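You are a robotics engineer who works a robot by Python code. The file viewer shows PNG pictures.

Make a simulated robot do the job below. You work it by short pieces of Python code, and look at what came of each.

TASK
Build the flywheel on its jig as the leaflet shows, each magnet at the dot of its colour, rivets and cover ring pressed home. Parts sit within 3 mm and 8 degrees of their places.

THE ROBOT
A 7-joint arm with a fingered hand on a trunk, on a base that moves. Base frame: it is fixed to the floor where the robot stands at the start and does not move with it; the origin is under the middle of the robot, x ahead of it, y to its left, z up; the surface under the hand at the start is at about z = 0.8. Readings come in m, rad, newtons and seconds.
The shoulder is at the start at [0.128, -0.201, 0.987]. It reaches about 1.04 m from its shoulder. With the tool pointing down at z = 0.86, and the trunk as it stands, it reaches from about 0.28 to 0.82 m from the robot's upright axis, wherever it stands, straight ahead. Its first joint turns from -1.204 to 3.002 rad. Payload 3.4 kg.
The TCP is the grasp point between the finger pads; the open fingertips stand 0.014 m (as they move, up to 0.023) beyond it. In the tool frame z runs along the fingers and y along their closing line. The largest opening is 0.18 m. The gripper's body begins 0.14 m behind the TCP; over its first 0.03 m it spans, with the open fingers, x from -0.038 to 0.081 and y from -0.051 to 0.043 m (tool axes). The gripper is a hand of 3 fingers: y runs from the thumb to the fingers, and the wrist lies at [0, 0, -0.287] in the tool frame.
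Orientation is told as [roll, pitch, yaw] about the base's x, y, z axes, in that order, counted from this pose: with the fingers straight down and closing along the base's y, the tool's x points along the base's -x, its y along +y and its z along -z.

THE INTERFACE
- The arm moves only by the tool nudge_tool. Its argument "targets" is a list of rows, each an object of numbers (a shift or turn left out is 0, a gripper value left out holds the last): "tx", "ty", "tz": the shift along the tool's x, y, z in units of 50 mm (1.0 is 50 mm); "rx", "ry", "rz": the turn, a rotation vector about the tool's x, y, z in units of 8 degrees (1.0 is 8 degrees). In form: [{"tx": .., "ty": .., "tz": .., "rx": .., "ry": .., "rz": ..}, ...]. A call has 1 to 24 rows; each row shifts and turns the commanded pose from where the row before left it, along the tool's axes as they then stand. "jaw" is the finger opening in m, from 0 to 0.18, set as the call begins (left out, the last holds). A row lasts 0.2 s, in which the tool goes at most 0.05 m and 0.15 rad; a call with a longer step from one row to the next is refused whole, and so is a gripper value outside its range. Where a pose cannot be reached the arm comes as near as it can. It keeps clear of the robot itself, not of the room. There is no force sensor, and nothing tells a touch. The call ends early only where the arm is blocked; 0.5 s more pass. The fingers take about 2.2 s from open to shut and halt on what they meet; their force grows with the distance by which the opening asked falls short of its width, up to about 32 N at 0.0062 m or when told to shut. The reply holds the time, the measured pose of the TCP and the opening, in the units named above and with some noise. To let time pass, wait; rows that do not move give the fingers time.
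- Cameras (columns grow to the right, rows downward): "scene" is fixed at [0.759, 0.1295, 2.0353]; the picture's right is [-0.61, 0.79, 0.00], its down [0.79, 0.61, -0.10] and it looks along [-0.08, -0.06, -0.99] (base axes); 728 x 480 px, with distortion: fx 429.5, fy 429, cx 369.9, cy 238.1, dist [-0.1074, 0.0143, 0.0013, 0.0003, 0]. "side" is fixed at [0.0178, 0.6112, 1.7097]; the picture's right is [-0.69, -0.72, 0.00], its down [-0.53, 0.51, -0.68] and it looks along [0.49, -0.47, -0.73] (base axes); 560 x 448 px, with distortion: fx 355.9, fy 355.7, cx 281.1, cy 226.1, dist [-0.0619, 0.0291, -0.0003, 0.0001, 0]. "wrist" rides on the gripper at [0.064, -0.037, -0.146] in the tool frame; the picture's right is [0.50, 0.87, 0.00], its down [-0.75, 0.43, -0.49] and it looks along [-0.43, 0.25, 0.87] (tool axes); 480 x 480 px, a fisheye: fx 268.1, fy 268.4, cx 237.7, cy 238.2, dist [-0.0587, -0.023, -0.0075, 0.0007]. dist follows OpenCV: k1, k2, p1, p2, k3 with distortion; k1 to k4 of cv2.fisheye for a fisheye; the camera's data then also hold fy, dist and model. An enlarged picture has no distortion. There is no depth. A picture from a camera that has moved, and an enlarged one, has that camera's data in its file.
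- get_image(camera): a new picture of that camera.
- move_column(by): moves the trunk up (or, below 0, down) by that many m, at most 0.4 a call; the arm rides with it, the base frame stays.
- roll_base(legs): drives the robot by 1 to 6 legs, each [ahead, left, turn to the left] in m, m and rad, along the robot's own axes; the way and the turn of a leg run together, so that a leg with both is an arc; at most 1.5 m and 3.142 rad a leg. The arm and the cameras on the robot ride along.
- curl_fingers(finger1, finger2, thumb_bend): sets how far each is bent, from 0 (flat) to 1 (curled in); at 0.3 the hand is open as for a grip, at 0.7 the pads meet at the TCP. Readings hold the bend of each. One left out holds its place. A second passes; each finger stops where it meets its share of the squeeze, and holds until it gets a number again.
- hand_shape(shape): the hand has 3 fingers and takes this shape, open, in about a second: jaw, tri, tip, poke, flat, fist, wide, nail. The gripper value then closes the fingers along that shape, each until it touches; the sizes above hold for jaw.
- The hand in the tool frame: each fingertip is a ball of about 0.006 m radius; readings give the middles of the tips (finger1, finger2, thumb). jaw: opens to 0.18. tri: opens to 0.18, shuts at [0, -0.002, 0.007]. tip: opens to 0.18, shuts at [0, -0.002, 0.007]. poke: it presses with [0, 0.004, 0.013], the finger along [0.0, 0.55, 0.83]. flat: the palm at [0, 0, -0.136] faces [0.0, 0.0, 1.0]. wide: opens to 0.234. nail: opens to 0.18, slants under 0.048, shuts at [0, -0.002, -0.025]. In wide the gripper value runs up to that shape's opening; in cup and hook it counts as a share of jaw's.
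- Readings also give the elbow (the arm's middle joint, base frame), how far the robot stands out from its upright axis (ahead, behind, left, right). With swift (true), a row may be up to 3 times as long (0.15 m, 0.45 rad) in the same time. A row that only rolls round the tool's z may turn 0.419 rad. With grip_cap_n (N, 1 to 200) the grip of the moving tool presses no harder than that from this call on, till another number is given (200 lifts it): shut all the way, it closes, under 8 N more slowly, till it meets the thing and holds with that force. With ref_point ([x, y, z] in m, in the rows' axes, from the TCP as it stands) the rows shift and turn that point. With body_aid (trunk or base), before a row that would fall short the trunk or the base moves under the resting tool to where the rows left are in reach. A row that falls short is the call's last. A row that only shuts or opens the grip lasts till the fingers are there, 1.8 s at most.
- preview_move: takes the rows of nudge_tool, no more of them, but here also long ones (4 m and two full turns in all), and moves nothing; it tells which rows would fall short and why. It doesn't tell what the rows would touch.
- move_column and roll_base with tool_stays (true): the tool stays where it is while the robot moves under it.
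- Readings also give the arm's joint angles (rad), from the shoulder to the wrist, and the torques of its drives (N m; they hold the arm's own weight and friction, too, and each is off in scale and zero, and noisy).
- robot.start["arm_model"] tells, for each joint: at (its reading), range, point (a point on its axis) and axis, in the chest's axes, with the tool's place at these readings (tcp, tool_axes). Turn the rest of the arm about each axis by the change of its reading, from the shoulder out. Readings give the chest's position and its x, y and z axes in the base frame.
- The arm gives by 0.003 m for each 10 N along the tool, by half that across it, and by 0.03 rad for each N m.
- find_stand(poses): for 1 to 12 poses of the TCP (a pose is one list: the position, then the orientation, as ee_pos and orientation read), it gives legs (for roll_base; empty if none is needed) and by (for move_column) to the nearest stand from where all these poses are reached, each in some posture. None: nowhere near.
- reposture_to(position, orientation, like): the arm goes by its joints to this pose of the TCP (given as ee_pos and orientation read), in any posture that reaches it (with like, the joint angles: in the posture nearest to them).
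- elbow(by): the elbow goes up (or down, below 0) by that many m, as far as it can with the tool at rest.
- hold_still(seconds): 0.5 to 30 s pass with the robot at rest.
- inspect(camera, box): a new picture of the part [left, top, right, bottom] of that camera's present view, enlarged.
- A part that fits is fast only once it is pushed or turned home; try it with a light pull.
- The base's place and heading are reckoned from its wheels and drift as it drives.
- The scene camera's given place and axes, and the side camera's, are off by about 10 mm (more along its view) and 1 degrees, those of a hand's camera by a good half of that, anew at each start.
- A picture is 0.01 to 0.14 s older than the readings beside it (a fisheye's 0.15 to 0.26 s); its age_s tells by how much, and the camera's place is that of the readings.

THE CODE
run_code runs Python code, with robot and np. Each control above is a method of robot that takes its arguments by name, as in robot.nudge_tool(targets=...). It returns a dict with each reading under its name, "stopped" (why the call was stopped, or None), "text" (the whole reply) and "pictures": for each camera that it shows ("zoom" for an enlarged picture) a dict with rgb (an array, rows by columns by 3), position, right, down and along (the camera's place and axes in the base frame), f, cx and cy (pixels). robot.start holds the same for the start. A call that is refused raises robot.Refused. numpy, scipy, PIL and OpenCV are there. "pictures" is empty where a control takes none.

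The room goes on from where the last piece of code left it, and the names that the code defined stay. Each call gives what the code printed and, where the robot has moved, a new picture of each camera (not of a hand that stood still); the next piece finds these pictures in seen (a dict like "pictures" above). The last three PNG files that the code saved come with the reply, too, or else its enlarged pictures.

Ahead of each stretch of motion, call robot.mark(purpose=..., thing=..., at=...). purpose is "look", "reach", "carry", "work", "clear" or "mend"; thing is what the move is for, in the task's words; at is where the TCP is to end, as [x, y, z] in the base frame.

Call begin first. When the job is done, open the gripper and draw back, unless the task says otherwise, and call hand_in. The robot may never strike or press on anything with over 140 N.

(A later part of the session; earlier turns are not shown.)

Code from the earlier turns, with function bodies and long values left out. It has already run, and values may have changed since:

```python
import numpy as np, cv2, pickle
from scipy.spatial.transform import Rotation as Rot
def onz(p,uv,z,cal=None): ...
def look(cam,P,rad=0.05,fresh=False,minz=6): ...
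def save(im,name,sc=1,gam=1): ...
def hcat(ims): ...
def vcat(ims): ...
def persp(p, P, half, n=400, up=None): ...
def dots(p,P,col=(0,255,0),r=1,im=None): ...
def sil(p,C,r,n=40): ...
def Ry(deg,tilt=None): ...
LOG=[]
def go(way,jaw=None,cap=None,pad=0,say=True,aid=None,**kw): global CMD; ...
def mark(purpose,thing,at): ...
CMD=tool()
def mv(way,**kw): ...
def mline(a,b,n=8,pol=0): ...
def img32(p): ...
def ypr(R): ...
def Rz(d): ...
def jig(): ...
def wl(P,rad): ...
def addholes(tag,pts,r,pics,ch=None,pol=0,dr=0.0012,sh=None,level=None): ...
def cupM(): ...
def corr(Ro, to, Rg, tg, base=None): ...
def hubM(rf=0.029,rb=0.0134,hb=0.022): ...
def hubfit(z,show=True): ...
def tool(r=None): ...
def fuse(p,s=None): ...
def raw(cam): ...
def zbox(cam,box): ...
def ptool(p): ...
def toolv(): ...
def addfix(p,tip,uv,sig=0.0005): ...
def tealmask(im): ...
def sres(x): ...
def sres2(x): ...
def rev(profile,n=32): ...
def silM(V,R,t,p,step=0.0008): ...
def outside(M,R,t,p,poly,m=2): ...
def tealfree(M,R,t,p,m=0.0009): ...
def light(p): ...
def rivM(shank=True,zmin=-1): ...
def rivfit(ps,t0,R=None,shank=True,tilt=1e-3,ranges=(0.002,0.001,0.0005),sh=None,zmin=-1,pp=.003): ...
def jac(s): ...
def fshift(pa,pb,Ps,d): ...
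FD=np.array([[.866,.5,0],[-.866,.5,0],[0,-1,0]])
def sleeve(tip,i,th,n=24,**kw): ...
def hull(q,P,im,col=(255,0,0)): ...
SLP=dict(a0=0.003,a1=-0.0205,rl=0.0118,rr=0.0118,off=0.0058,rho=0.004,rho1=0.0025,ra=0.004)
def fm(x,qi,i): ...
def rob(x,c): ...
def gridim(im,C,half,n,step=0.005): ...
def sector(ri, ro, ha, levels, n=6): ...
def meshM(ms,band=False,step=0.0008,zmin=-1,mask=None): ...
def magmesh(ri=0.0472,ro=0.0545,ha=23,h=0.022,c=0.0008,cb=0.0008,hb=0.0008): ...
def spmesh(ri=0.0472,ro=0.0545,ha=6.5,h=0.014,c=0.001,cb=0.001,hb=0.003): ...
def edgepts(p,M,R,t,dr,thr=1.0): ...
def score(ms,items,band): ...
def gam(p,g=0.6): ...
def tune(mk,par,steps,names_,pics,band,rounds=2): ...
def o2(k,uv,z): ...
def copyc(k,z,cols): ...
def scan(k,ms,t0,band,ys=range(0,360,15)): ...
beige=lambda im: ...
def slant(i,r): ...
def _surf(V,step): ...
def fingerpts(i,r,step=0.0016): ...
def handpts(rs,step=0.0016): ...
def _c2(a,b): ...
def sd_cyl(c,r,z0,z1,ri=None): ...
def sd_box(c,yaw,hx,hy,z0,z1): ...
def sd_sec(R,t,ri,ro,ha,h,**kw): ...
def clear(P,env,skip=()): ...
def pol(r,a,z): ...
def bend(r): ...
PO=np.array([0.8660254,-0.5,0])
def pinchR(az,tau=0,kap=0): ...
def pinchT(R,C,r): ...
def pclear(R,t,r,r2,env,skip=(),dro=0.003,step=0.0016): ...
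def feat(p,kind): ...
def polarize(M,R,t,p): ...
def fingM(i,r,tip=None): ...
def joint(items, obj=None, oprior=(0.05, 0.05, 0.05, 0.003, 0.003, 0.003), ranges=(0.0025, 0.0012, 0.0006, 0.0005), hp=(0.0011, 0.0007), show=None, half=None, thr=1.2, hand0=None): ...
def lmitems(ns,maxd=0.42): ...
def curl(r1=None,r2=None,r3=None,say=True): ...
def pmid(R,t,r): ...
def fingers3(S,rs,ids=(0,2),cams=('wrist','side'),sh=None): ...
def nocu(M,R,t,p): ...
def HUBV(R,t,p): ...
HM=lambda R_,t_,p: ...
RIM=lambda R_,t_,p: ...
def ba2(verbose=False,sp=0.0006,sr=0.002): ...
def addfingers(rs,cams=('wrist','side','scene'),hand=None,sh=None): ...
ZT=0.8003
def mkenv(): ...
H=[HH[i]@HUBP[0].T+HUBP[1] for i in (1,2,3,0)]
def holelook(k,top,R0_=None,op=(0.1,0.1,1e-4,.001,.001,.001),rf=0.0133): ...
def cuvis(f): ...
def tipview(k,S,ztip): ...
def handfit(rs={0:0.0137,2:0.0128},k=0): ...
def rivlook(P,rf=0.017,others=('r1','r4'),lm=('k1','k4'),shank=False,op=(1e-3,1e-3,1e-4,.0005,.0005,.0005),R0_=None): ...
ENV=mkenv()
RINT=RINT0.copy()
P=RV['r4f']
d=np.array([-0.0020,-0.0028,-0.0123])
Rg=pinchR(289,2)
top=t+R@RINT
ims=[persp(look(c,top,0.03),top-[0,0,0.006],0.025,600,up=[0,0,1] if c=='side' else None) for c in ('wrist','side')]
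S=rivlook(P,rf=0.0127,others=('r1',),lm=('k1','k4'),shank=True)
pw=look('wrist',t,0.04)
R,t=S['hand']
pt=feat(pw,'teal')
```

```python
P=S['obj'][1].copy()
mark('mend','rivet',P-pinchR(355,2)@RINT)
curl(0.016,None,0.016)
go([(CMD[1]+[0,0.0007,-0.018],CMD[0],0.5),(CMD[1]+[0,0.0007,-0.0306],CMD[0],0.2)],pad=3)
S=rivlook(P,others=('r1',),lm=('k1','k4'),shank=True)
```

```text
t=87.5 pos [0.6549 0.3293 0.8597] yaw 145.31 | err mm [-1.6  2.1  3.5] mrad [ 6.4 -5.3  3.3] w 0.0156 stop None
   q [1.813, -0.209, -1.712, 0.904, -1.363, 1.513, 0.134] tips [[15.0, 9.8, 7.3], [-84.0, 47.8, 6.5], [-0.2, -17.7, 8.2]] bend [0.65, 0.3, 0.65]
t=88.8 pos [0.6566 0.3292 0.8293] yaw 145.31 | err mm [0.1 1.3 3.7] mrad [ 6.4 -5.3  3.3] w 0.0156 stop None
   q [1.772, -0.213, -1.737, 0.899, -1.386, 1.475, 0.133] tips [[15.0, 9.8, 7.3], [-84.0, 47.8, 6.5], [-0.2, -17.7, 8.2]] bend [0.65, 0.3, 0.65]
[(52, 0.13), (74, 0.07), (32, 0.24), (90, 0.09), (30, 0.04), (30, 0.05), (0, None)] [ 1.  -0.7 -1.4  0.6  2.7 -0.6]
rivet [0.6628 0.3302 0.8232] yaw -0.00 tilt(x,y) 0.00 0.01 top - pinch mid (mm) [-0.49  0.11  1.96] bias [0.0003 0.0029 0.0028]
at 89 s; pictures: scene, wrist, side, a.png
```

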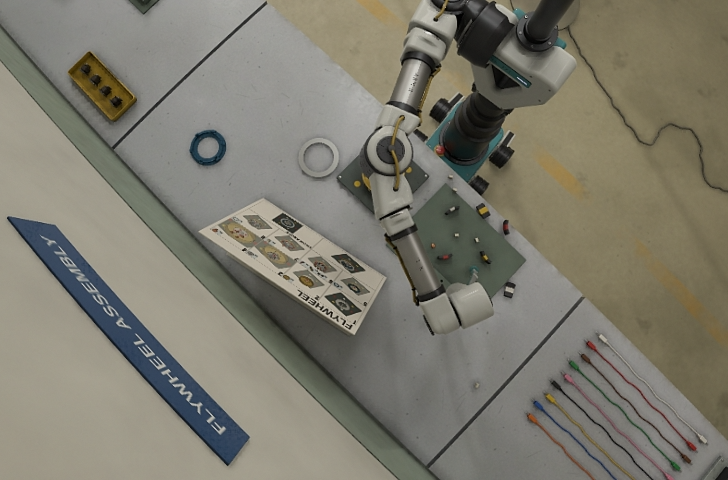

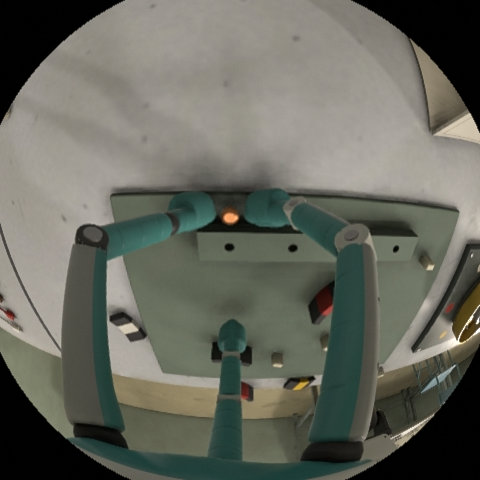

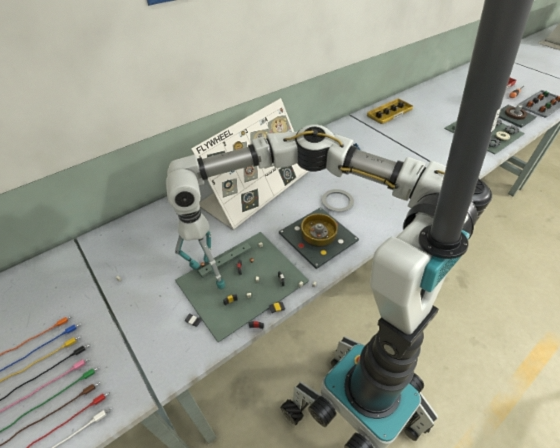

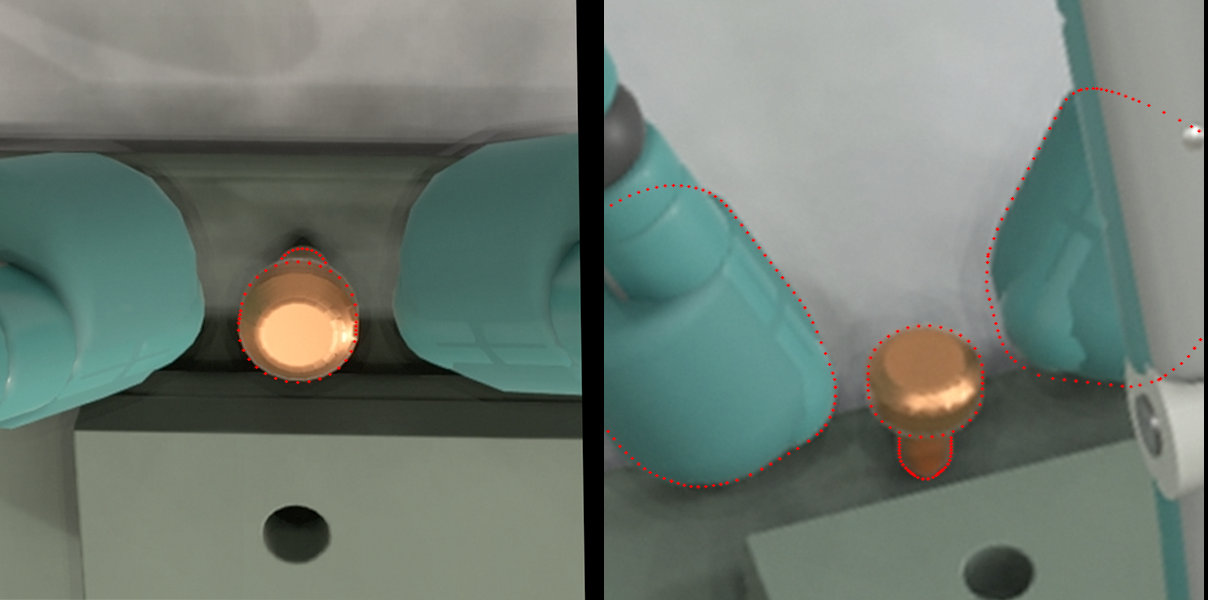

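```python
curl(0.0098,None,0.0098)
S=rivlook(P,rf=0.0127,others=('r1',),lm=('k1','k4'),shank=True,op=(0.1,0.1,1e-4,.001,.001,.001))
```

```text
t=90.0 pos [0.6566 0.3291 0.8293] yaw 145.31 | err mm [0.1 1.2 3.7] mrad [ 6.4 -5.3  3.3] w 0.0041 stop None
   q [1.772, -0.213, -1.737, 0.899, -1.386, 1.477, 0.133] tips [[10.3, 6.2, 6.7], [-84.0, 47.8, 6.5], [0.2, -10.8, 6.8]] bend [0.68, 0.3, 0.68]
[(39, 0.09), (46, 0.11), (37, 0.1), (19, 0.26), (30, 0.03), (30, 0.07), (23, 0.09)] [ 2.1  3.5 -2.   0.7  2.5 -0.8]
rivet [0.66   0.3285 0.823 ] yaw 0.00 tilt(x,y) -3.15 -9.98 top - pinch mid (mm) [-3.35 -1.21  1.97] bias [0.0004 0.0025 0.0027]
at 90 s; pictures: scene, wrist, side, a.png
```

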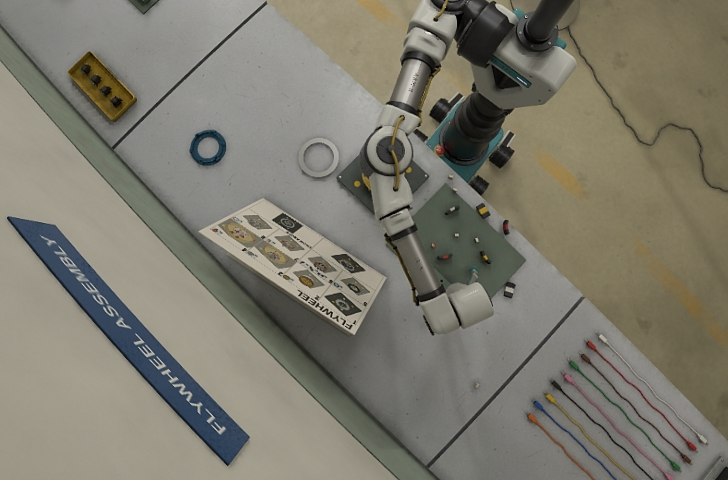

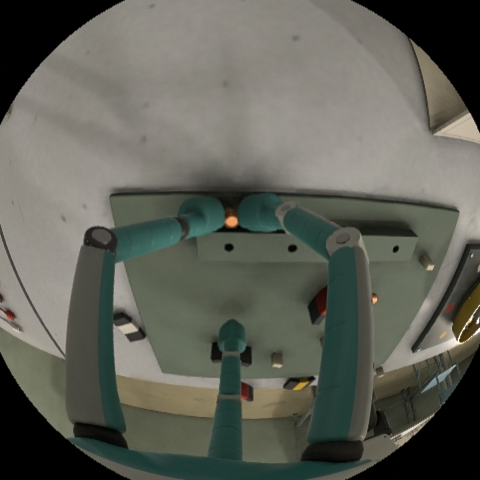

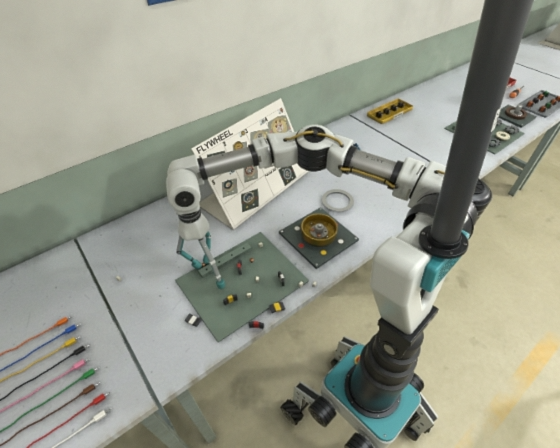

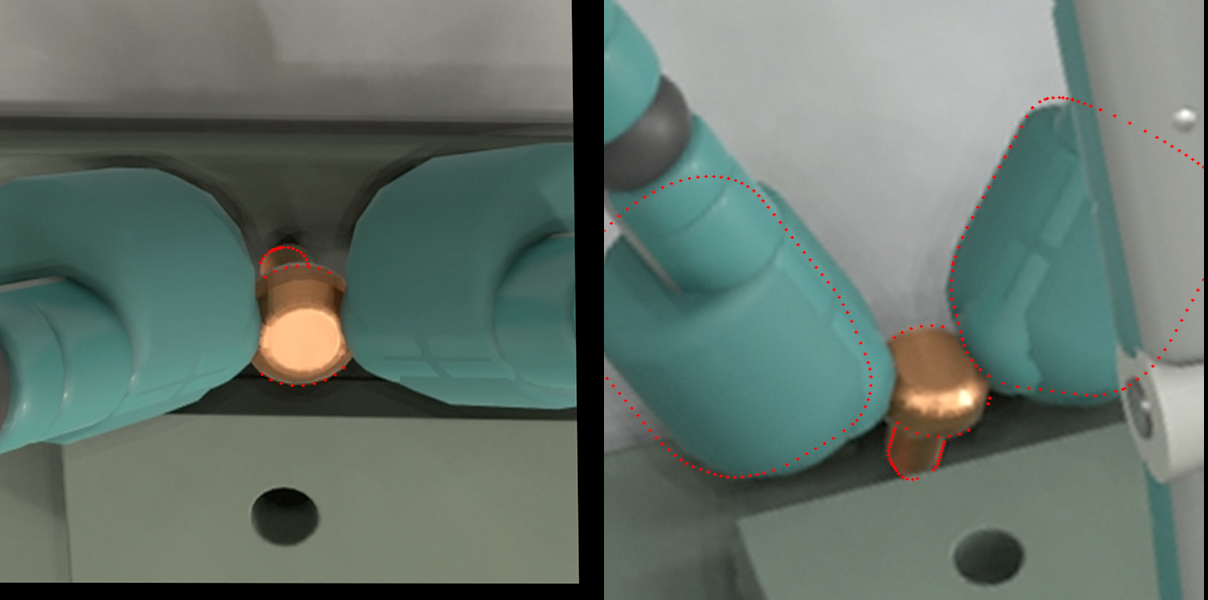

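```python
Ro,to=S['obj']; R,t=S['hand']; RI=(R.T@Ro,R.T@(to-t))
mark('carry','rivet',H[3]+[0,0,0.012]-pinchR(289,2)@RINT)
go([(CMD[1]+[0,0,0.008],CMD[0],0.2),(CMD[1]+[0,0,0.030],CMD[0],0.5)],pad=3)
R,t=tool(); t=CMD[1]+[0.0004,0.0025,0.0015]
S=rivlook(t+R@RI[1],rf=0.0112,others=('r1',),lm=('k1','k4'),shank=True,op=(0.2,0.2,1e-4,.002,.002,.002),R0_=R@RI[0])
Ro,to=S['obj']; R,t=S['hand']; print(RI[1]); RI=(R.T@Ro,R.T@(to-t)); print(RI[1],RI[0][:,2])
```

```text
t=91.4 pos [0.655  0.3298 0.8592] yaw 145.31 | err mm [-1.5  1.9  3.6] mrad [ 6.4 -5.3  3.3] w 0.003 stop None
   q [1.813, -0.213, -1.71, 0.897, -1.365, 1.515, 0.131] tips [[9.6, 4.7, 7.6], [-84.0, 47.8, 6.5], [0.2, -10.8, 6.8]] bend [0.68, 0.3, 0.68]
[(16, 0.1), (0, None), (28, 0.26), (84, 0.24), (30, 0.03), (30, 0.04), (0, None)] [ 2.7 -1.2 -2.   1.5  1.1 -0.1]
rivet [0.662  0.3302 0.8506] yaw -0.33 tilt(x,y) 0.88 -13.65 top - pinch mid (mm) [-1.18  0.42 -0.97] bias [0.0001 0.0026 0.0032]
[ 0.0038 -0.0002  0.0051]
[ 0.0048 -0.0028  0.008 ] [ 0.1199  0.1942 -0.9736]
at 92 s; pictures: scene, wrist, side, a.png
```

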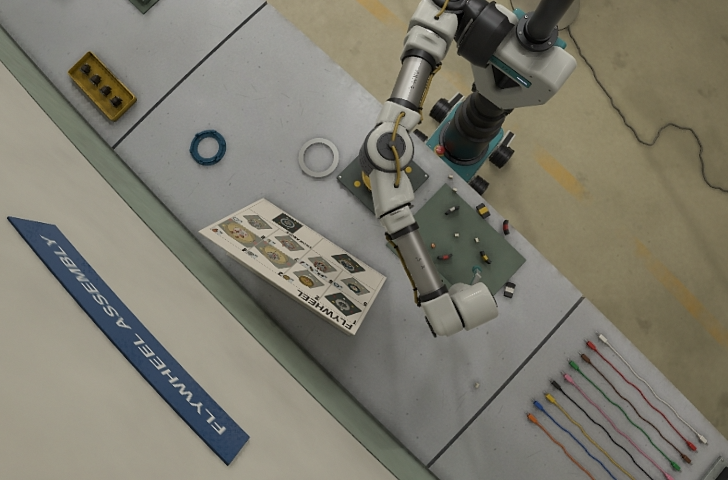

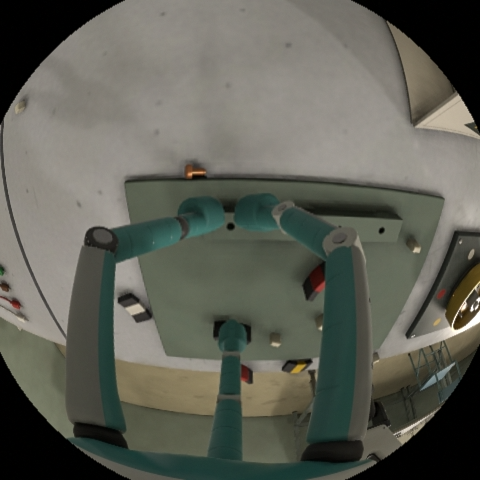

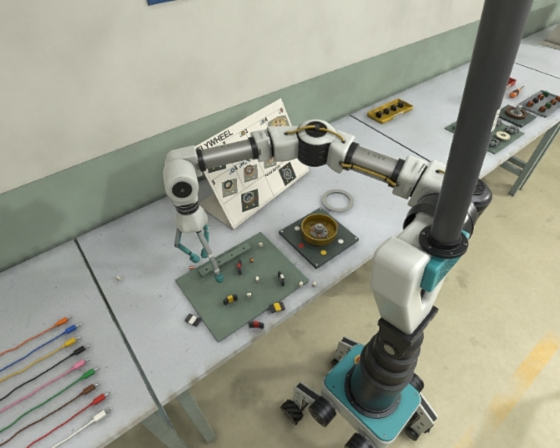

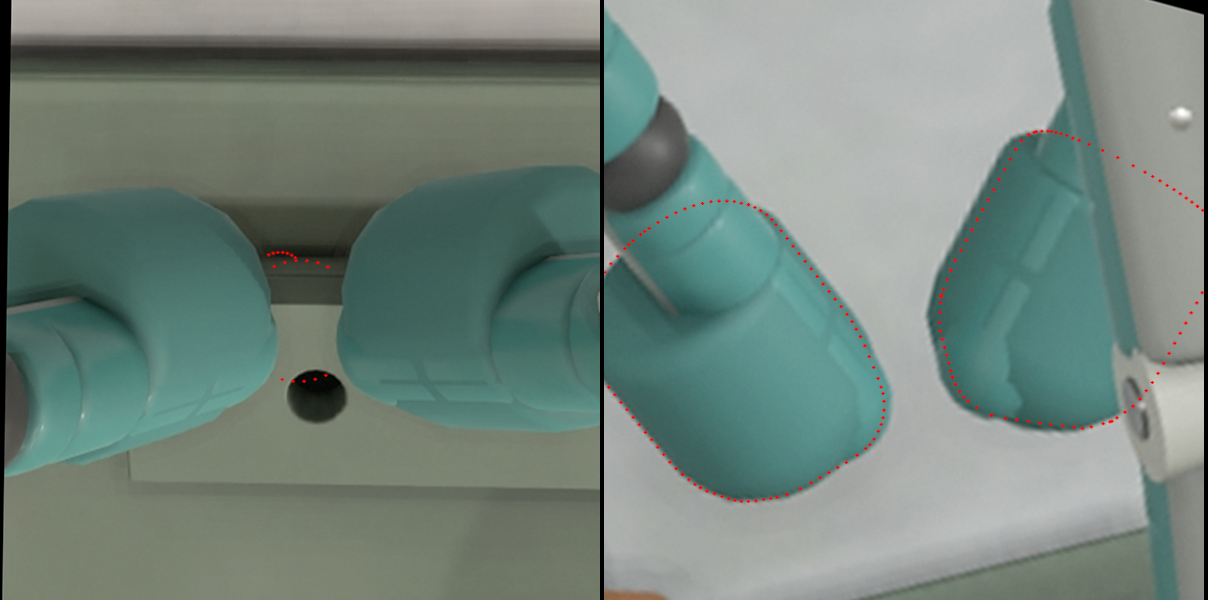

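```python
pw0=raw('wrist'); pw0['adj']=S['adj']
Q=onz(pw0,np.array([196,171.]),0.805); print(Q)
ims=[]; PL={}
for c in ('wrist','side','scene'):
    p=look(c,Q,0.035); PL[c]=p
    if c=='wrist': p['adj']=S['adj']
    ims.append(persp(p,Q,0.03,640,up=[0,0,1] if c=='side' else None))
save(hcat(ims),'a.png',gam=0.8)
```

```text
[0.6831 0.3567 0.805 ]
at 92 s; pictures: a.png
```

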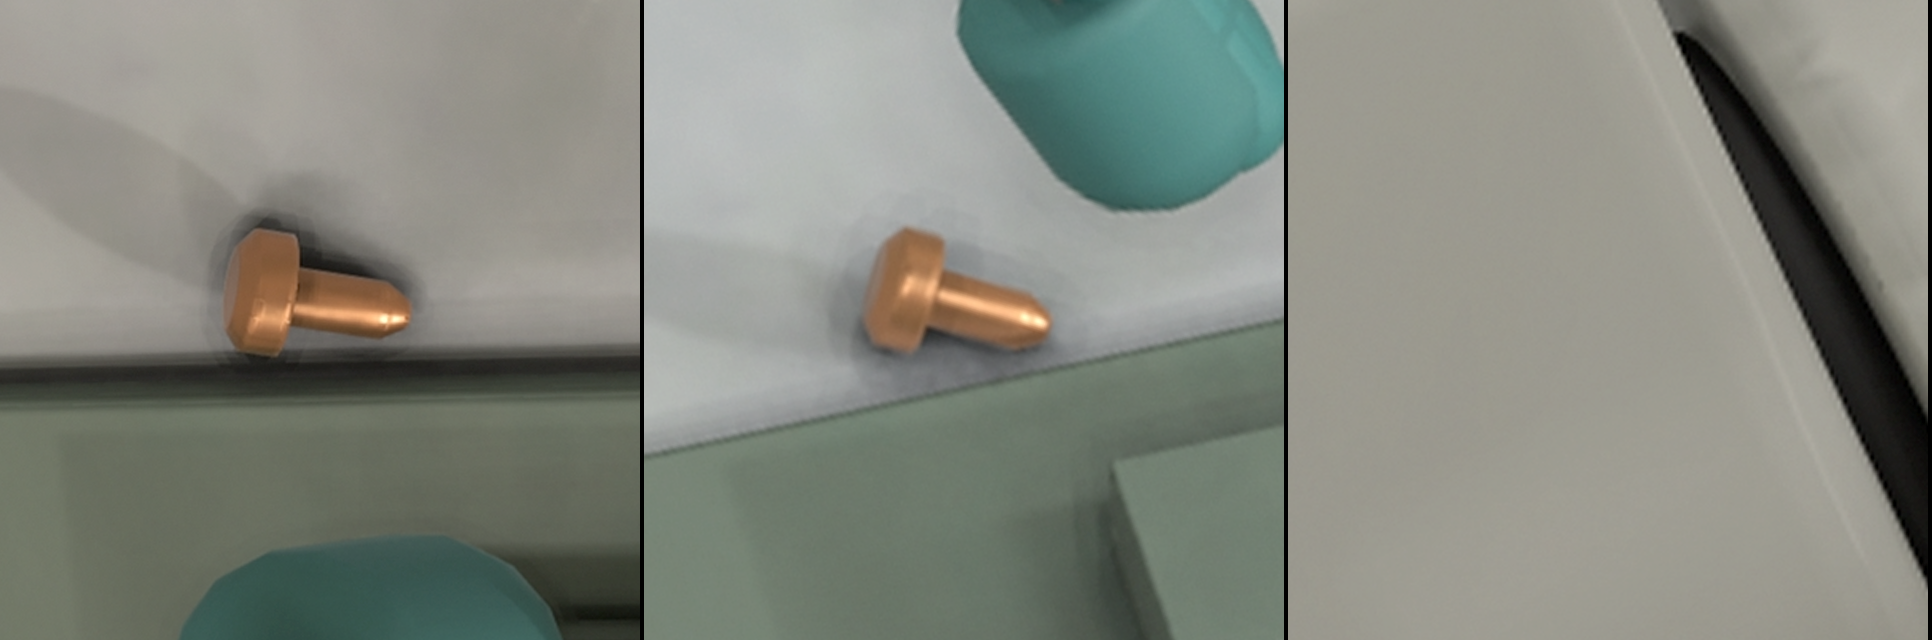

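```python
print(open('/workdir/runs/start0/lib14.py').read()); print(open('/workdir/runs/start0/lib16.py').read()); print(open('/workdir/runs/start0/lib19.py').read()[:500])
import inspect as _i
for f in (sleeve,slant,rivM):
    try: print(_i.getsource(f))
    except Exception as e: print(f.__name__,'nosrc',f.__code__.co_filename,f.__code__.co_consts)
print([ (r,round(slant(0,r),1),round(slant(2,r),1)) for r in (0.006,0.013,0.02,0.03,0.05,0.07,0.096)])
print(robot.start.keys())
```

```text
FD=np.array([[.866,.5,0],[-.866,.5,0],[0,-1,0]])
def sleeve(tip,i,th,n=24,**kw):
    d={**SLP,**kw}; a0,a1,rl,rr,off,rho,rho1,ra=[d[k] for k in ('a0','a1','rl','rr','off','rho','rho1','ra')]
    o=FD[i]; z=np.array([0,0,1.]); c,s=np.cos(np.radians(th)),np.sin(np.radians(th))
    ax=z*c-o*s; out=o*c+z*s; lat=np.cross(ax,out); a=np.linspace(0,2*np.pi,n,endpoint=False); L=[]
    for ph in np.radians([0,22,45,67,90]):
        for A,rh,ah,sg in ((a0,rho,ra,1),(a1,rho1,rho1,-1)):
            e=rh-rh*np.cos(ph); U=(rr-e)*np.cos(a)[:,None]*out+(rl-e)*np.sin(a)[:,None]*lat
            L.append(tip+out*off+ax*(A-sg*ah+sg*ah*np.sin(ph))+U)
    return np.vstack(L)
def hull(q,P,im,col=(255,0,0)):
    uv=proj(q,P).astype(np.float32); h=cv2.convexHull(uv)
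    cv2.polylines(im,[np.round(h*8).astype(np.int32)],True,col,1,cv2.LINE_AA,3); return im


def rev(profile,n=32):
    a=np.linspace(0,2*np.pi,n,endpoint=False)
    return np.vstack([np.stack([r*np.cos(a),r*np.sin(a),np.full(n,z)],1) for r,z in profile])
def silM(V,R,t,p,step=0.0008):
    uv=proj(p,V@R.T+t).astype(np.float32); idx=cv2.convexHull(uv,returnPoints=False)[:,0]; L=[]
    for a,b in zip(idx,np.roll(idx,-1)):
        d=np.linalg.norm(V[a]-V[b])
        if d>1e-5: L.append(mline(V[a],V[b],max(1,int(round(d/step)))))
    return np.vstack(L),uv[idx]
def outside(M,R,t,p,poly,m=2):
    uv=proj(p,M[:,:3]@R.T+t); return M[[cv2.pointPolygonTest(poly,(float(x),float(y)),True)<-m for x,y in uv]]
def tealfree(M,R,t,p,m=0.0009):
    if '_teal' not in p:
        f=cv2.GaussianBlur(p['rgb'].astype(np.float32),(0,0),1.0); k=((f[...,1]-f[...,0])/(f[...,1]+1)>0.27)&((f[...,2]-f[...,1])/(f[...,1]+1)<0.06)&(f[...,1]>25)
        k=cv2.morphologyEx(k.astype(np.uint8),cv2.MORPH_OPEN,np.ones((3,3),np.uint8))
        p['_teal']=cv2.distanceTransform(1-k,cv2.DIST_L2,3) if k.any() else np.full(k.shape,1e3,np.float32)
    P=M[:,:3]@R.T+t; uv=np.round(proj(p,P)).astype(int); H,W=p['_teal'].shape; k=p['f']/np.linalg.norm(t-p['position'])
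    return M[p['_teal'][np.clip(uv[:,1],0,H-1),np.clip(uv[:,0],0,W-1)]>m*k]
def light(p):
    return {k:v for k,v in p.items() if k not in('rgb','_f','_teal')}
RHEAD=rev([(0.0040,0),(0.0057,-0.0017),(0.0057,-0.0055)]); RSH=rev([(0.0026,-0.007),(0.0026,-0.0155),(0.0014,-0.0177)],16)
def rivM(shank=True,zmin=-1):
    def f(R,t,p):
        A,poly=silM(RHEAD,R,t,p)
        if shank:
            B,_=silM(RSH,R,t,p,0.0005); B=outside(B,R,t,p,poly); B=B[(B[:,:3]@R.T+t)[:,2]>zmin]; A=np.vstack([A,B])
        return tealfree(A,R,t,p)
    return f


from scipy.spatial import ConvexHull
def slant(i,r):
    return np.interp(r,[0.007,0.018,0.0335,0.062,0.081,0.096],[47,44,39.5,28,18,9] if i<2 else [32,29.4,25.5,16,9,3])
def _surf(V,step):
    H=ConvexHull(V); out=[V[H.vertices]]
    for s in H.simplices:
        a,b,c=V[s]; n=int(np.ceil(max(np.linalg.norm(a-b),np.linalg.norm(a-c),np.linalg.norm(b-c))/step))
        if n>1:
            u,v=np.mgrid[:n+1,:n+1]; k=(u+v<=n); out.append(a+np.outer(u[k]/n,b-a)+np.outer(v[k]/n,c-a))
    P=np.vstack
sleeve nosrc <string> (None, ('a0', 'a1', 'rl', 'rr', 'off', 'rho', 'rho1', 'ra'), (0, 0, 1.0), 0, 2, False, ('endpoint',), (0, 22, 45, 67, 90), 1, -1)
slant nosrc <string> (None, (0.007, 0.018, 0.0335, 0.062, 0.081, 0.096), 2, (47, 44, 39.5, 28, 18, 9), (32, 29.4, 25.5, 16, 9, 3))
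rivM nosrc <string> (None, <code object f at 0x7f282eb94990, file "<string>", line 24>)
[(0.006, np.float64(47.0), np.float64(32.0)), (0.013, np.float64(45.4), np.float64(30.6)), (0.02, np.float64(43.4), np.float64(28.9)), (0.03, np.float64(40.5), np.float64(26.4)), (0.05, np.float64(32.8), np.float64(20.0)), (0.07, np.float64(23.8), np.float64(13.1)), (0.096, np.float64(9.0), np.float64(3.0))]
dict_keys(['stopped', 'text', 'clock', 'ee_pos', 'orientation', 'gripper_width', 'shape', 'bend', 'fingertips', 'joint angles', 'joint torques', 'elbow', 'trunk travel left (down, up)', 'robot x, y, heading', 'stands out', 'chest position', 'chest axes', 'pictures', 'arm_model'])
at 92 s; pictures: none, as the robot has not moved
```

```python
print(SLP); print(robot.start['text'][:1500])
def rivR(a): 
    a=np.asarray(a,float); a/=np.linalg.norm(a); return Rot.align_vectors([a],[[0,0,1.]])[0].as_matrix()
a0=np.array([np.cos(np.radians(80))*0.97,np.sin(np.radians(80))*0.97,0.25]); sh=[]
items=[(feat(PL['wrist'],'cu'),rivM(True),'obj'),(feat(PL['side'],'cu'),rivM(True),'obj')]+lmitems(('k1','k4'))
pd=feat(look('side',CMD[1],0.05),'teal'); items+=[(pd,fingM(i,0.0098),'hand',0.0005) for i in (0,2)]
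S4=joint(items,(rivR(a0),Q+a0*0.009),oprior=(0.3,0.3,0.3,.005,.005,.005),show=sh,hp=(0.002,0.0008),half=0.016,ranges=(0.005,0.003,0.002,0.001,0.0005),hand0=S['hand'][1])
print(S4['fit'],S4['dh']); R4,t4=S4['obj']; print('axis',R4[:,2],np.degrees(np.arctan2(R4[1,2],R4[0,2])),np.degrees(np.arcsin(R4[2,2])),'top',t4,'tip',t4-R4[:,2]*0.0177,'head c',t4-R4[:,2]*0.0036)
print('gap to mat',ENV['mat'](np.array([t4-R4[:,2]*0.0036]))[0])
# fingertip profiles
im=np.full((600,1300,3),255,np.uint8); k=16000
for j,(i,r_) in enumerate(((0,0.013),(2,0.013))):
    tip=FD[i]*r_+[0,0,0.007]; V=sleeve(tip,i,slant(i,r_),n=48); u=(V-tip)@FD[i]; v=(V-tip)[:,2]
    h=cv2.convexHull(np.stack([200+j*650+u*k,380+v*k],1).astype(np.int32)); cv2.polylines(im,[h],True,(0,120,120),2)
    cv2.circle(im,(200+j*650,380),int(0.006*k),(200,0,0),2); print(i,v.max(),u[v.argmax()],u.min(),v[u.argmin()])
save(vcat([hcat(sh[:2]),im]),'a.png',gam=0.8)
```

```text
{'a0': np.float64(0.0035941757436479867), 'a1': np.float64(-0.02122237732938294), 'rl': np.float64(0.011735508560105983), 'rr': np.float64(0.011452134074074966), 'off': np.float64(0.005185777916948992), 'rho': np.float64(0.005816668855454477), 'rho1': 0.0025, 'ra': np.float64(0.008326589749487232)}
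clock: 0.0
ee_pos: [0.4901, -0.19, 1.0617]
orientation: [-0.001, 0.004, 0.0]
gripper_width: 0.1802
shape: jaw
bend: [0.3, 0.3, 0.3]
fingertips: [[0.0838, 0.0482, 0.0069], [-0.083, 0.0482, 0.0071], [0.0004, -0.0958, 0.0073]]
joint angles: [2.73, 0.824, -1.646, 1.649, -0.97, 2.011, 2.512]
joint torques: [16.2, -6.67, 7.2, -4.01, 0.71, 0.21, 0.02]
elbow: [0.3295, -0.4614, 1.1869]
trunk travel left (down, up): [-0.1, 0.442]
robot x, y, heading: [0.0023, 0.0014, 0.001]
stands out: [0.599, 0.256, 0.238, 0.541]
chest position: [0.1146, -0.0037, 0.9931]
chest axes: [[0.9296, 0.0016, -0.3686], [0.0, 1.0, 0.0044], [0.3686, -0.0041, 0.9296]]
[(96, 0.16), (96, 0.15), (30, 0.04), (30, 0.04), (54, 0.32), (75, 0.33)] [ 0.0016  0.0009 -0.0015  0.0017  0.0012 -0.0001]
axis [0.3779 0.857  0.3503] 66.20701540233722 20.506457316891307 top [0.6883 0.3639 0.808 ] tip [0.6816 0.3488 0.8018] head c [0.6869 0.3609 0.8067]
gap to mat 0.010381545489398314
0 0.011438688412683137 0.009670308360183373 -0.004027734418309574 -0.0024349511492446126
2 0.009186196078738433 0.009780831003971481 -0.0045158563549283545 -0.0013266878729539149
at 92 s; pictures: a.png
```

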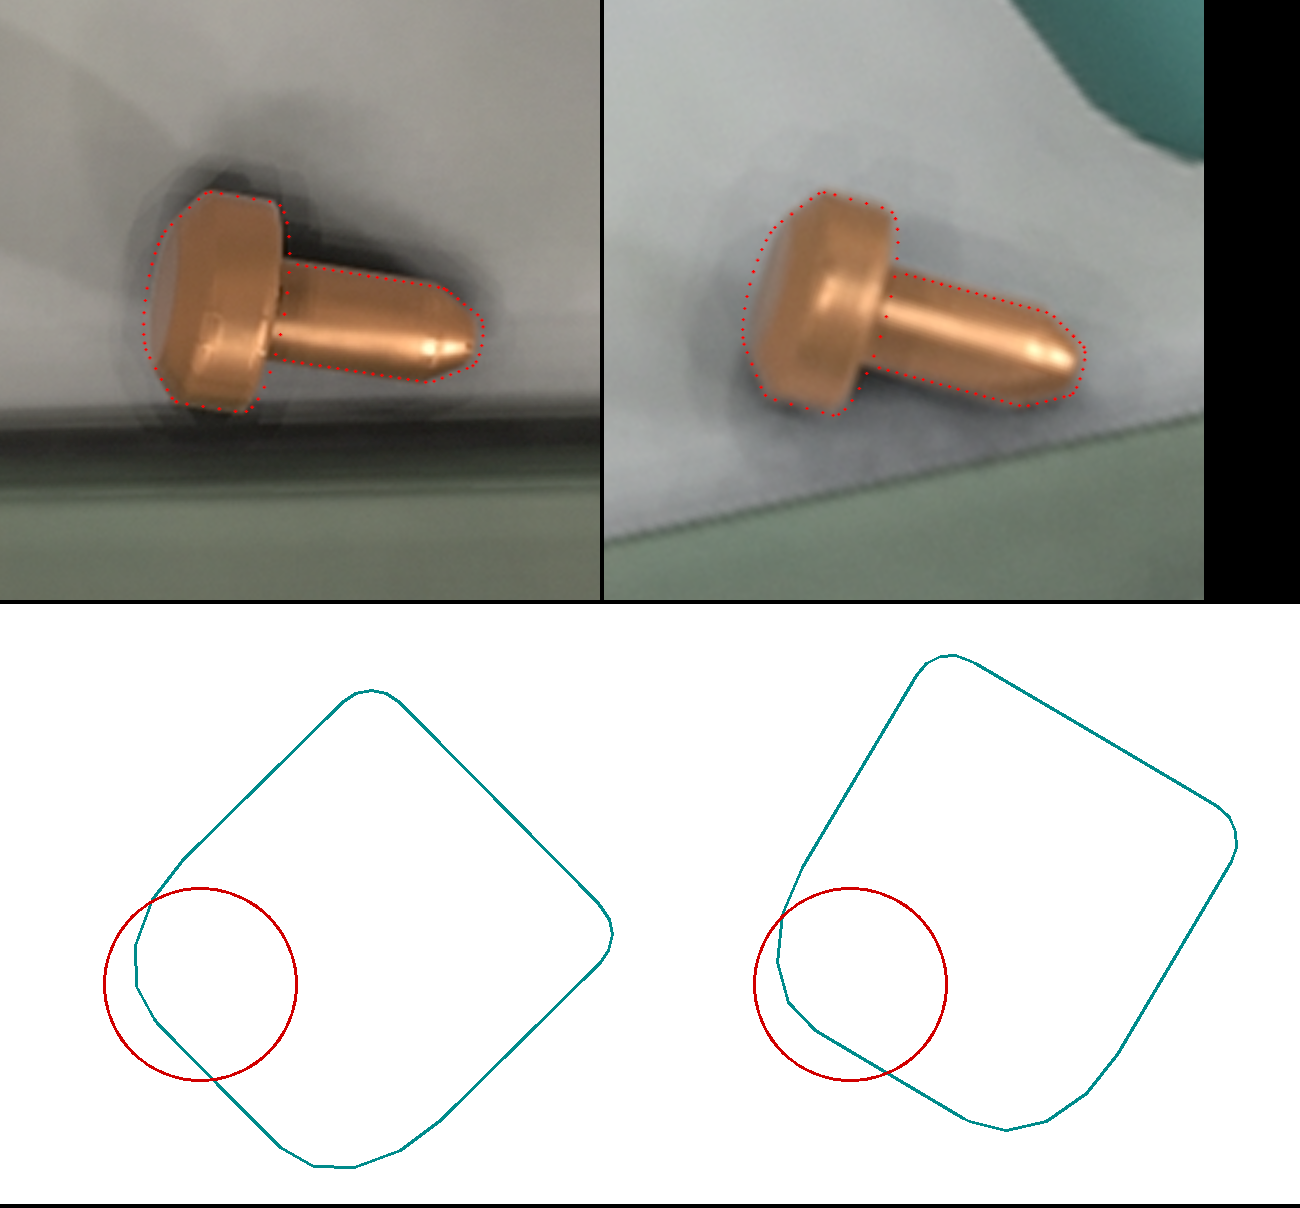

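```python
am=robot.start['arm_model']; print([ (j.get('range') if isinstance(j,dict) else j) for j in (am['joints'] if isinstance(am,dict) and 'joints' in am else [])] or am)
def mkriv(rt=0.0037,hc=0.0018,hh=0.0051,rs=0.00255,lt=0.0148,L=0.0172,rtip=0.0011,rh=0.0057):
    A_=rev([(rt,0),(rh,-hc),(rh,-hh)]); B_=rev([(rs,-0.0065),(rs,-lt),(rtip,-L)],16)
    def f(R,t,p):
        A,poly=silM(A_,R,t,p,0.0005); B,_=silM(B_,R,t,p,0.0005); B=outside(B,R,t,p,poly)
        A=A[~((A[:,2]<-hh+1e-4)&(np.abs(np.cross((A[:,:3]*[1,1,0])@R.T,R[:,2])@((t-p['position'])/np.linalg.norm(t-p['position'])))<0.0032))]
        return np.vstack([A,B])
    return f
pw_=feat(PL['wrist'],'cu'); ps_=feat(PL['side'],'cu')
def score(**k):
    M_=mkriv(**k); S_=joint([(pw_,M_,'obj'),(ps_,M_,'obj')],S4['obj'],oprior=(0.3,0.3,0.3,.005,.005,.005),hp=(1e-6,1e-7),ranges=(0.001,0.0006),hand0=S4['hand'][1]); return S_
base=dict(rt=0.0037,hc=0.0018,hh=0.0051,rs=0.00255,lt=0.0148,L=0.0172,rtip=0.0011,rh=0.0057)
S_=score(**base); print(S_['fit'])
sh=[]; M_=mkriv(**base)
items=[(pw_,M_,'obj'),(ps_,M_,'obj')]+lmitems(('k1','k4'))+[(pd,fingM(i,0.0105),'hand',0.0005) for i in (0,2)]
S4=joint(items,S4['obj'],oprior=(0.3,0.3,0.3,.005,.005,.005),show=sh,hp=(0.002,0.0008),half=0.014,ranges=(0.002,0.001,0.0005),hand0=S4['hand'][1])
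print(S4['fit'],S4['dh']); R4,t4=S4['obj']; print('axis',np.degrees(np.arctan2(R4[1,2],R4[0,2])),np.degrees(np.arcsin(R4[2,2])),'top',t4,'tip',t4-R4[:,2]*0.0172,'low',(rev([(0.0057,-0.0051)])@R4.T+t4)[:,2].min(),(rev([(0.00255,-0.0148),(0.0011,-0.0172)])@R4.T+t4)[:,2].min())
pf=look('wrist',S4['hand'][1]+S4['hand'][0]@[0.005,-0.003,0.007],0.03); pf['adj']=S4['adj']; R,t=S4['hand']
q=persp(pf,t+R@[0.005,-0.003,0.007],0.016,600); im=q['rgb'].copy()
for i in (0,2):
    C=t+R@(FD[i]*0.0105+[0,0,0.007]); im=dots(q,sil(q,C,0.006),(255,0,0),im=im); im=hull(q,sleeve(FD[i]*0.0105+[0,0,0.007],i,slant(i,0.0105))@R.T+t,im,(255,255,0))
save(hcat(sh[:2]+[im]),'a.png',gam=0.8)
```

```text
{'at': [2.729, 0.82345, -1.64637, 1.64934, -0.97075, 2.0101, 2.51223], 'range': [[-1.15192, 2.96706], [-0.40143, 2.56563], [-2.56563, 2.56563], [0.03491, 2.51327], [-2.86234, 2.86234], [-2.00713, 2.00713], [-3.00197, 3.00197]], 'point': [[0.0149, -0.1217, -0.0002], [0.0148, -0.1966, 0.0001], [0.0458, -0.2811, 0.0725], [0.1296, -0.4562, 0.2619], [0.1776, -0.3944, 0.3504], [0.2096, -0.1778, 0.472], [0.2301, -0.1782, 0.421]], 'axis': [[-0.0016, -1.0, 0.0041], [0.918, -0.0031, -0.3965], [0.2683, -0.7313, 0.627], [-0.8933, 0.0546, 0.446], [0.3383, 0.7351, 0.5876], [-0.7486, 0.5886, -0.3053], [0.3722, -0.0081, -0.9281]], 'slides': [False, False, False, False, False, False, False], 'tcp': [0.3165, -0.1801, 0.2055], 'tool_axes': [[-0.9282, -0.0001, -0.3722], [0.0029, 1.0, -0.0075], [0.3722, -0.0081, -0.9281]]}
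[(117, 0.11), (118, 0.1)]
[(117, 0.11), (118, 0.09), (30, 0.04), (30, 0.04), (57, 0.25), (89, 0.11)] [ 0.0018  0.0011 -0.0016  0.0017  0.0012 -0.0001]
axis 65.9359881903964 18.396968758553434 top [0.6883 0.3637 0.8077] tip [0.6816 0.3488 0.8023] low 0.8006958122234 0.800623512034764
at 92 s; pictures: a.png
```

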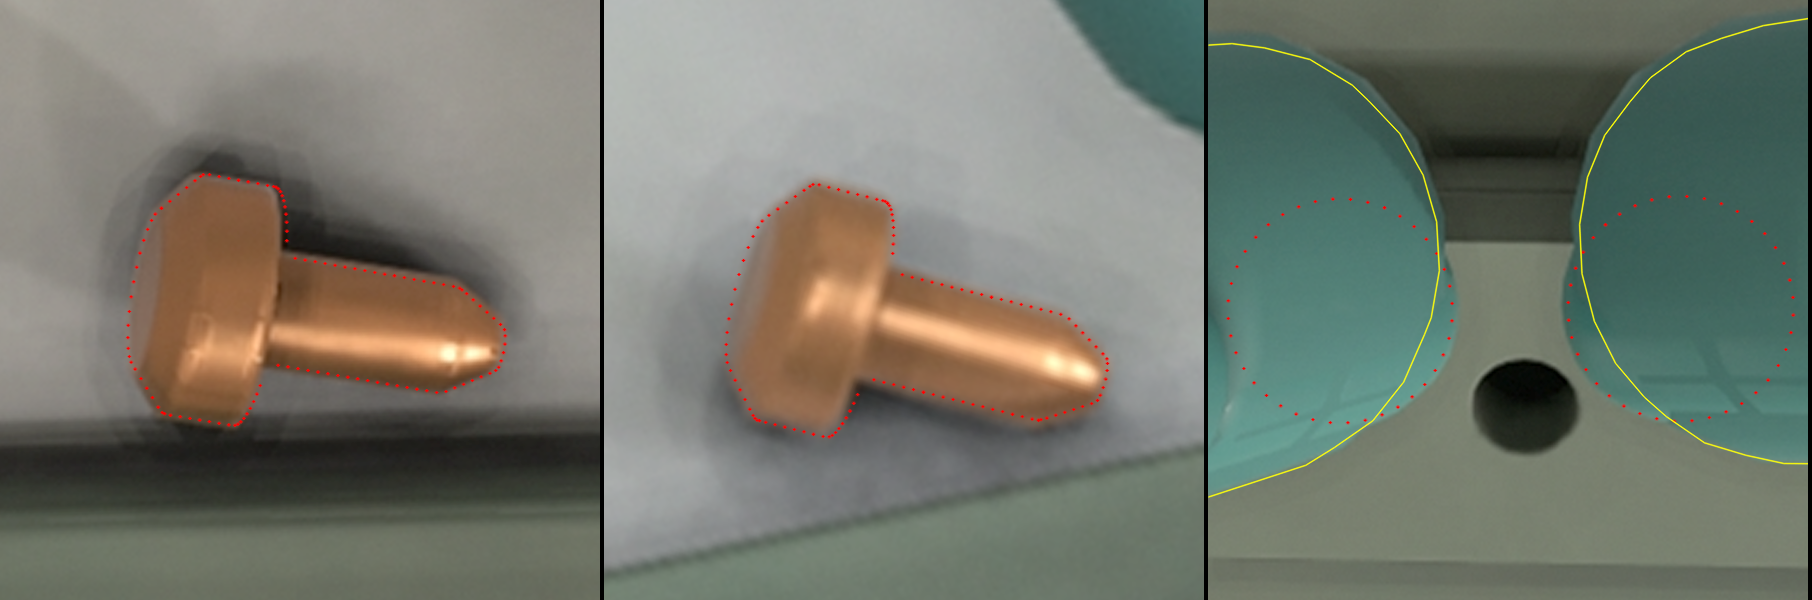

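```python
RPROF=np.array([(0,0.0002),(0.0038,0.0002),(0.0059,-0.0017),(0.0059,-0.0052),(0.0026,-0.0052),(0.0026,-0.0148),(0.0011,-0.0172),(0,-0.0172)])
def sdpoly(Q,poly):
    a=poly; b=np.roll(poly,-1,0); e=b-a; w=Q[:,None,:]-a[None]; s=np.clip((w*e).sum(-1)/(e*e).sum(-1),0,1); dv=w-s[...,None]*e; D=np.linalg.norm(dv,axis=-1)
    D[:,-1]=1
    j=D.argmin(1); i=np.arange(len(Q)); d=D[i,j]
    c=((a[None,:,1]<=Q[:,None,1])!=(b[None,:,1]<=Q[:,None,1]))&(Q[:,None,0]<a[None,:,0]+(Q[:,None,1]-a[None,:,1])*e[None,:,0]/np.where(e[:,1]==0,1,e[:,1])[None])
    ins=c.sum(1)%2==1; sg=np.where(ins,-1,1); return d*sg,dv[i,j]/np.maximum(d,1e-9)[:,None]*sg[:,None]
def sdriv(R_,t_,P):
    q=(P-t_)@R_; rho=np.hypot(q[:,0],q[:,1]); d,g=sdpoly(np.stack([rho,q[:,2]],1),RPROF)
    n=np.stack([g[:,0]*q[:,0]/np.maximum(rho,1e-9),g[:,0]*q[:,1]/np.maximum(rho,1e-9),g[:,1]],1)@R_.T; return d,n
_SL={}
def slv(i):
    if i not in _SL:
        tip=FD[i]*0.01+[0,0,0.007]; V=_surf(sleeve(tip,i,slant(i,0.01),n=32),0.0007)-tip; _SL[i]=V[np.linalg.norm(V,axis=1)<0.021]
    return _SL[i]
def contact(R,t,i,Ro,to):
    # close finger i till the ball touches; give r, contact point, normal, the sleeve's gap to the rivet, table and mat
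    rs=np.arange(0.022,0.004,-0.0001); C=t+(FD[i]*rs[:,None]+[0,0,0.007])@R.T; d,n=sdriv(Ro,to,C); k=np.argmax(d<=0.006)
    if d[k]>0.006: return None
    V=slv(i)@R.T+C[k]; ds,ns=sdriv(Ro,to,V[np.linalg.norm(V-to+Ro[:,2]*0.008,axis=1)<0.016]); j=ds.argmin()
    return dict(r=rs[k],C=C[k],p=C[k]-0.006*n[k],n=n[k],gs=ds[j],tab=V[:,2].min()-ZT,mat=ENV['mat'](V).min())
def pinchinfo(R,t,pair,Ro,to):
    A,B=[contact(R,t,i,Ro,to) for i in pair]
    if A is None or B is None: return None
    u=A['p']-B['p']; u/=np.linalg.norm(u); an=[np.degrees(np.arccos(A['n']@u)),np.degrees(np.arccos(-B['n']@u))]
    return dict(r=np.round([A['r']*1000,B['r']*1000],1),ang=np.round(an,0),gs=np.round([A['gs']*1000,B['gs']*1000],1),tab=np.round([A['tab']*1000,B['tab']*1000],1),mat=np.round([A['mat']*1000,B['mat']*1000],1),el=np.round(np.degrees(np.arcsin([A['n'][2],B['n'][2]]))))
Ro,to=S4['obj']; ax=Ro[:,2]; hz=np.array([ax[0],ax[1],0]); hz/=np.linalg.norm(hz); lat=np.array([hz[1],-hz[0],0]); HC=to-ax*0.0026
def pairR(pair,az,tau,kap):
    # pair (0,2): outward direction is the camera's; pair (1,2): 120 deg further
    if pair==(0,2): return pinchR(az,tau,kap),PO
    A_=np.array([-0.5,0.8660254,0]); O_=np.array([-0.8660254,-0.5,0])
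    return Ry(az-330)@Rot.from_rotvec(np.radians(tau)*A_).as_matrix()@Rot.from_rotvec(np.radians(kap)*O_).as_matrix(),O_
for pair,azs in (((0,2),(336,346,356)),((1,2),(326,336,346))):
  print(pair)
  for az in azs:
    for la in (0,0.002,0.004):
      for h in (0.0118,0.0128):
        R,O_=pairR(pair,az,2,0); M_=np.array([HC[0],HC[1],ZT+h])+lat*la-hz*0.0012; t=M_-R@(O_*0.0048+[0,0,0.007])
        print(az,la,h,pinchinfo(R,t,pair,Ro,to))
```

```text
(0, 2)
336 0 0.0118 {'r': array([11.8, 10. ]), 'ang': array([90.,  1.]), 'gs': array([0.5, 0.9]), 'tab': array([0. , 2.3]), 'mat': array([-0.4,  8.6]), 'el': array([70., 18.])}
336 0 0.0128 {'r': array([10.3,  9.7]), 'ang': array([ 9., 23.]), 'gs': array([0.1, 1.1]), 'tab': array([1.1, 3.3]), 'mat': array([-0.2,  8.8]), 'el': array([14., 18.])}
336 0.002 0.0118 {'r': array([10.6, 10. ]), 'ang': array([93.,  8.]), 'gs': array([0.4, 1.3]), 'tab': array([0. , 2.3]), 'mat': array([ 0.9, 10.3]), 'el': array([65., 18.])}
336 0.002 0.0128 {'r': array([10.1,  9.6]), 'ang': array([15., 27.]), 'gs': array([0.7, 1.6]), 'tab': array([1.1, 3.3]), 'mat': array([ 1.3, 10.4]), 'el': array([15., 21.])}
336 0.004 0.0118 {'r': array([9.9, 9.9]), 'ang': array([19., 37.]), 'gs': array([0.6, 1.8]), 'tab': array([0.1, 2.3]), 'mat': array([ 2.5, 12. ]), 'el': array([10., 24.])}
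336 0.004 0.0128 {'r': array([9.7, 9.4]), 'ang': array([21., 38.]), 'gs': array([1.2, 2.1]), 'tab': array([1.1, 3.3]), 'mat': array([ 2.9, 12. ]), 'el': array([19., 28.])}
346 0 0.0118 {'r': array([11.1, 10.1]), 'ang': array([88., 10.]), 'gs': array([0.7, 1.4]), 'tab': array([0. , 2.3]), 'mat': array([1.9, 6.4]), 'el': array([66., 18.])}
346 0 0.0128 {'r': array([10.4,  9.8]), 'ang': array([20., 33.]), 'gs': array([0.9, 1.5]), 'tab': array([1.1, 3.3]), 'mat': array([2.1, 6.7]), 'el': array([15., 19.])}
346 0.002 0.0118 {'r': array([10.2, 10.1]), 'ang': array([ 4., 32.]), 'gs': array([1. , 1.5]), 'tab': array([0.1, 2.3]), 'mat': array([3.3, 8. ]), 'el': array([ 9., 18.])}
346 0.002 0.0128 {'r': array([10. ,  9.8]), 'ang': array([18., 25.]), 'gs': array([1.5, 1.6]), 'tab': array([1.1, 3.3]), 'mat': array([3.6, 8.4]), 'el': array([18., 18.])}
346 0.004 0.0118 {'r': array([ 9.6, 10.1]), 'ang': array([18., 24.]), 'gs': array([1.6, 1.7]), 'tab': array([0.1, 2.3]), 'mat': array([4.8, 9.7]), 'el': array([14., 18.])}
346 0.004 0.0128 {'r': array([9.3, 9.7]), 'ang': array([25., 28.]), 'gs': array([2. , 1.9]), 'tab': array([1.1, 3.3]), 'mat': array([ 5.1, 10. ]), 'el': array([22., 24.])}
356 0 0.0118 {'r': array([11. , 10.5]), 'ang': array([28., 48.]), 'gs': array([1.1, 1.8]), 'tab': array([0. , 2.3]), 'mat': array([4.5, 4.2]), 'el': array([ 9., 18.])}
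356 0 0.0128 {'r': array([10.7, 10.1]), 'ang': array([26., 43.]), 'gs': array([1.3, 1.8]), 'tab': array([1. , 3.3]), 'mat': array([4.8, 4.6]), 'el': array([18., 24.])}
356 0.002 0.0118 {'r': array([10.3, 10.5]), 'ang': array([17., 41.]), 'gs': array([1.6, 1.8]), 'tab': array([0.1, 2.3]), 'mat': array([5.9, 5.8]), 'el': array([13., 18.])}
356 0.002 0.0128 {'r': array([ 9.9, 10.2]), 'ang': array([26., 37.]), 'gs': array([1.8, 1.9]), 'tab': array([1.1, 3.3]), 'mat': array([6.1, 6.2]), 'el': array([21., 18.])}
356 0.004 0.0118 {'r': array([ 9.3, 10.5]), 'ang': array([17., 31.]), 'gs': array([2. , 1.8]), 'tab': array([0.1, 2.3]), 'mat': array([7.2, 7.4]), 'el': array([17., 18.])}
356 0.004 0.0128 {'r': array([ 8.9, 10.2]), 'ang': array([32., 25.]), 'gs': array([2.1, 1.9]), 'tab': array([1.1, 3.3]), 'mat': array([7.3, 7.8]), 'el': array([25., 19.])}
(1, 2)
326 0 0.0118 {'r': array([10.3, 12. ]), 'ang': array([10., 89.]), 'gs': array([0.9, 1.4]), 'tab': array([0.1, 2.3]), 'mat': array([10.4, -0.9]), 'el': array([18., 71.])}
326 0 0.0128 {'r': array([ 9.8, 10.3]), 'ang': array([32., 19.]), 'gs': array([0.9, 1.4]), 'tab': array([1.1, 3.3]), 'mat': array([10.4, -0.3]), 'el': array([20., 14.])}
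326 0.002 0.0118 {'r': array([10.2, 11.7]), 'ang': array([ 9., 90.]), 'gs': array([1.7, 1.6]), 'tab': array([0.1, 2.3]), 'mat': array([12.2, -0. ]), 'el': array([23., 70.])}
326 0.002 0.0128 {'r': array([ 9.7, 10.3]), 'ang': array([39., 22.]), 'gs': array([1.8, 1.7]), 'tab': array([1.1, 3.3]), 'mat': array([12.1,  0.6]), 'el': array([27., 14.])}
326 0.004 0.0118 {'r': array([ 9.6, 10.3]), 'ang': array([45., 24.]), 'gs': array([2.2, 1.3]), 'tab': array([0.1, 2.3]), 'mat': array([13.5,  1.2]), 'el': array([27.,  7.])}
326 0.004 0.0128 {'r': array([ 9. , 10.1]), 'ang': array([47., 22.]), 'gs': array([2.2, 1.9]), 'tab': array([1.1, 3.3]), 'mat': array([13.3,  1.9]), 'el': array([32., 16.])}
336 0 0.0118 {'r': array([10. , 11.8]), 'ang': array([ 1., 90.]), 'gs': array([0.9, 1.7]), 'tab': array([0.1, 2.3]), 'mat': array([8. , 0.7]), 'el': array([18., 70.])}
336 0 0.0128 {'r': array([ 9.7, 10.3]), 'ang': array([23.,  9.]), 'gs': array([1.1, 1.3]), 'tab': array([1.1, 3.3]), 'mat': array([8.1, 1.2]), 'el': array([18., 14.])}
336 0.002 0.0118 {'r': array([10. , 10.6]), 'ang': array([ 8., 93.]), 'gs': array([1.5, 1.7]), 'tab': array([0.1, 2.3]), 'mat': array([9.8, 1.9]), 'el': array([18., 65.])}
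336 0.002 0.0128 {'r': array([ 9.6, 10.1]), 'ang': array([27., 15.]), 'gs': array([1.6, 1.6]), 'tab': array([1.1, 3.3]), 'mat': array([9.8, 2.5]), 'el': array([21., 15.])}
336 0.004 0.0118 {'r': array([9.9, 9.9]), 'ang': array([37., 19.]), 'gs': array([2.1, 1.8]), 'tab': array([0.1, 2.3]), 'mat': array([11.6,  3.3]), 'el': array([24., 10.])}
336 0.004 0.0128 {'r': array([9.4, 9.7]), 'ang': array([38., 21.]), 'gs': array([2.1, 1.9]), 'tab': array([1.1, 3.3]), 'mat': array([11.5,  3.9]), 'el': array([28., 19.])}
346 0 0.0118 {'r': array([10.1, 11.1]), 'ang': array([10., 88.]), 'gs': array([1.3, 1.5]), 'tab': array([0.1, 2.3]), 'mat': array([5.7, 2.9]), 'el': array([18., 66.])}
346 0 0.0128 {'r': array([ 9.8, 10.4]), 'ang': array([33., 20.]), 'gs': array([1.5, 1.2]), 'tab': array([1.1, 3.3]), 'mat': array([5.9, 3.3]), 'el': array([19., 15.])}
346 0.002 0.0118 {'r': array([10.1, 10.2]), 'ang': array([32.,  4.]), 'gs': array([1.6, 1.4]), 'tab': array([0.1, 2.3]), 'mat': array([7.4, 4.2]), 'el': array([18.,  9.])}
346 0.002 0.0128 {'r': array([ 9.8, 10. ]), 'ang': array([25., 18.]), 'gs': array([1.8, 1.6]), 'tab': array([1.1, 3.3]), 'mat': array([7.6, 4.7]), 'el': array([18., 18.])}
346 0.004 0.0118 {'r': array([10.1,  9.6]), 'ang': array([24., 17.]), 'gs': array([2. , 1.7]), 'tab': array([0.1, 2.3]), 'mat': array([9.2, 5.6]), 'el': array([18., 14.])}
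346 0.004 0.0128 {'r': array([9.7, 9.3]), 'ang': array([28., 25.]), 'gs': array([2.1, 1.9]), 'tab': array([1.1, 3.3]), 'mat': array([9.3, 6. ]), 'el': array([24., 22.])}
at 92 s; pictures: none, as the robot has not moved
```

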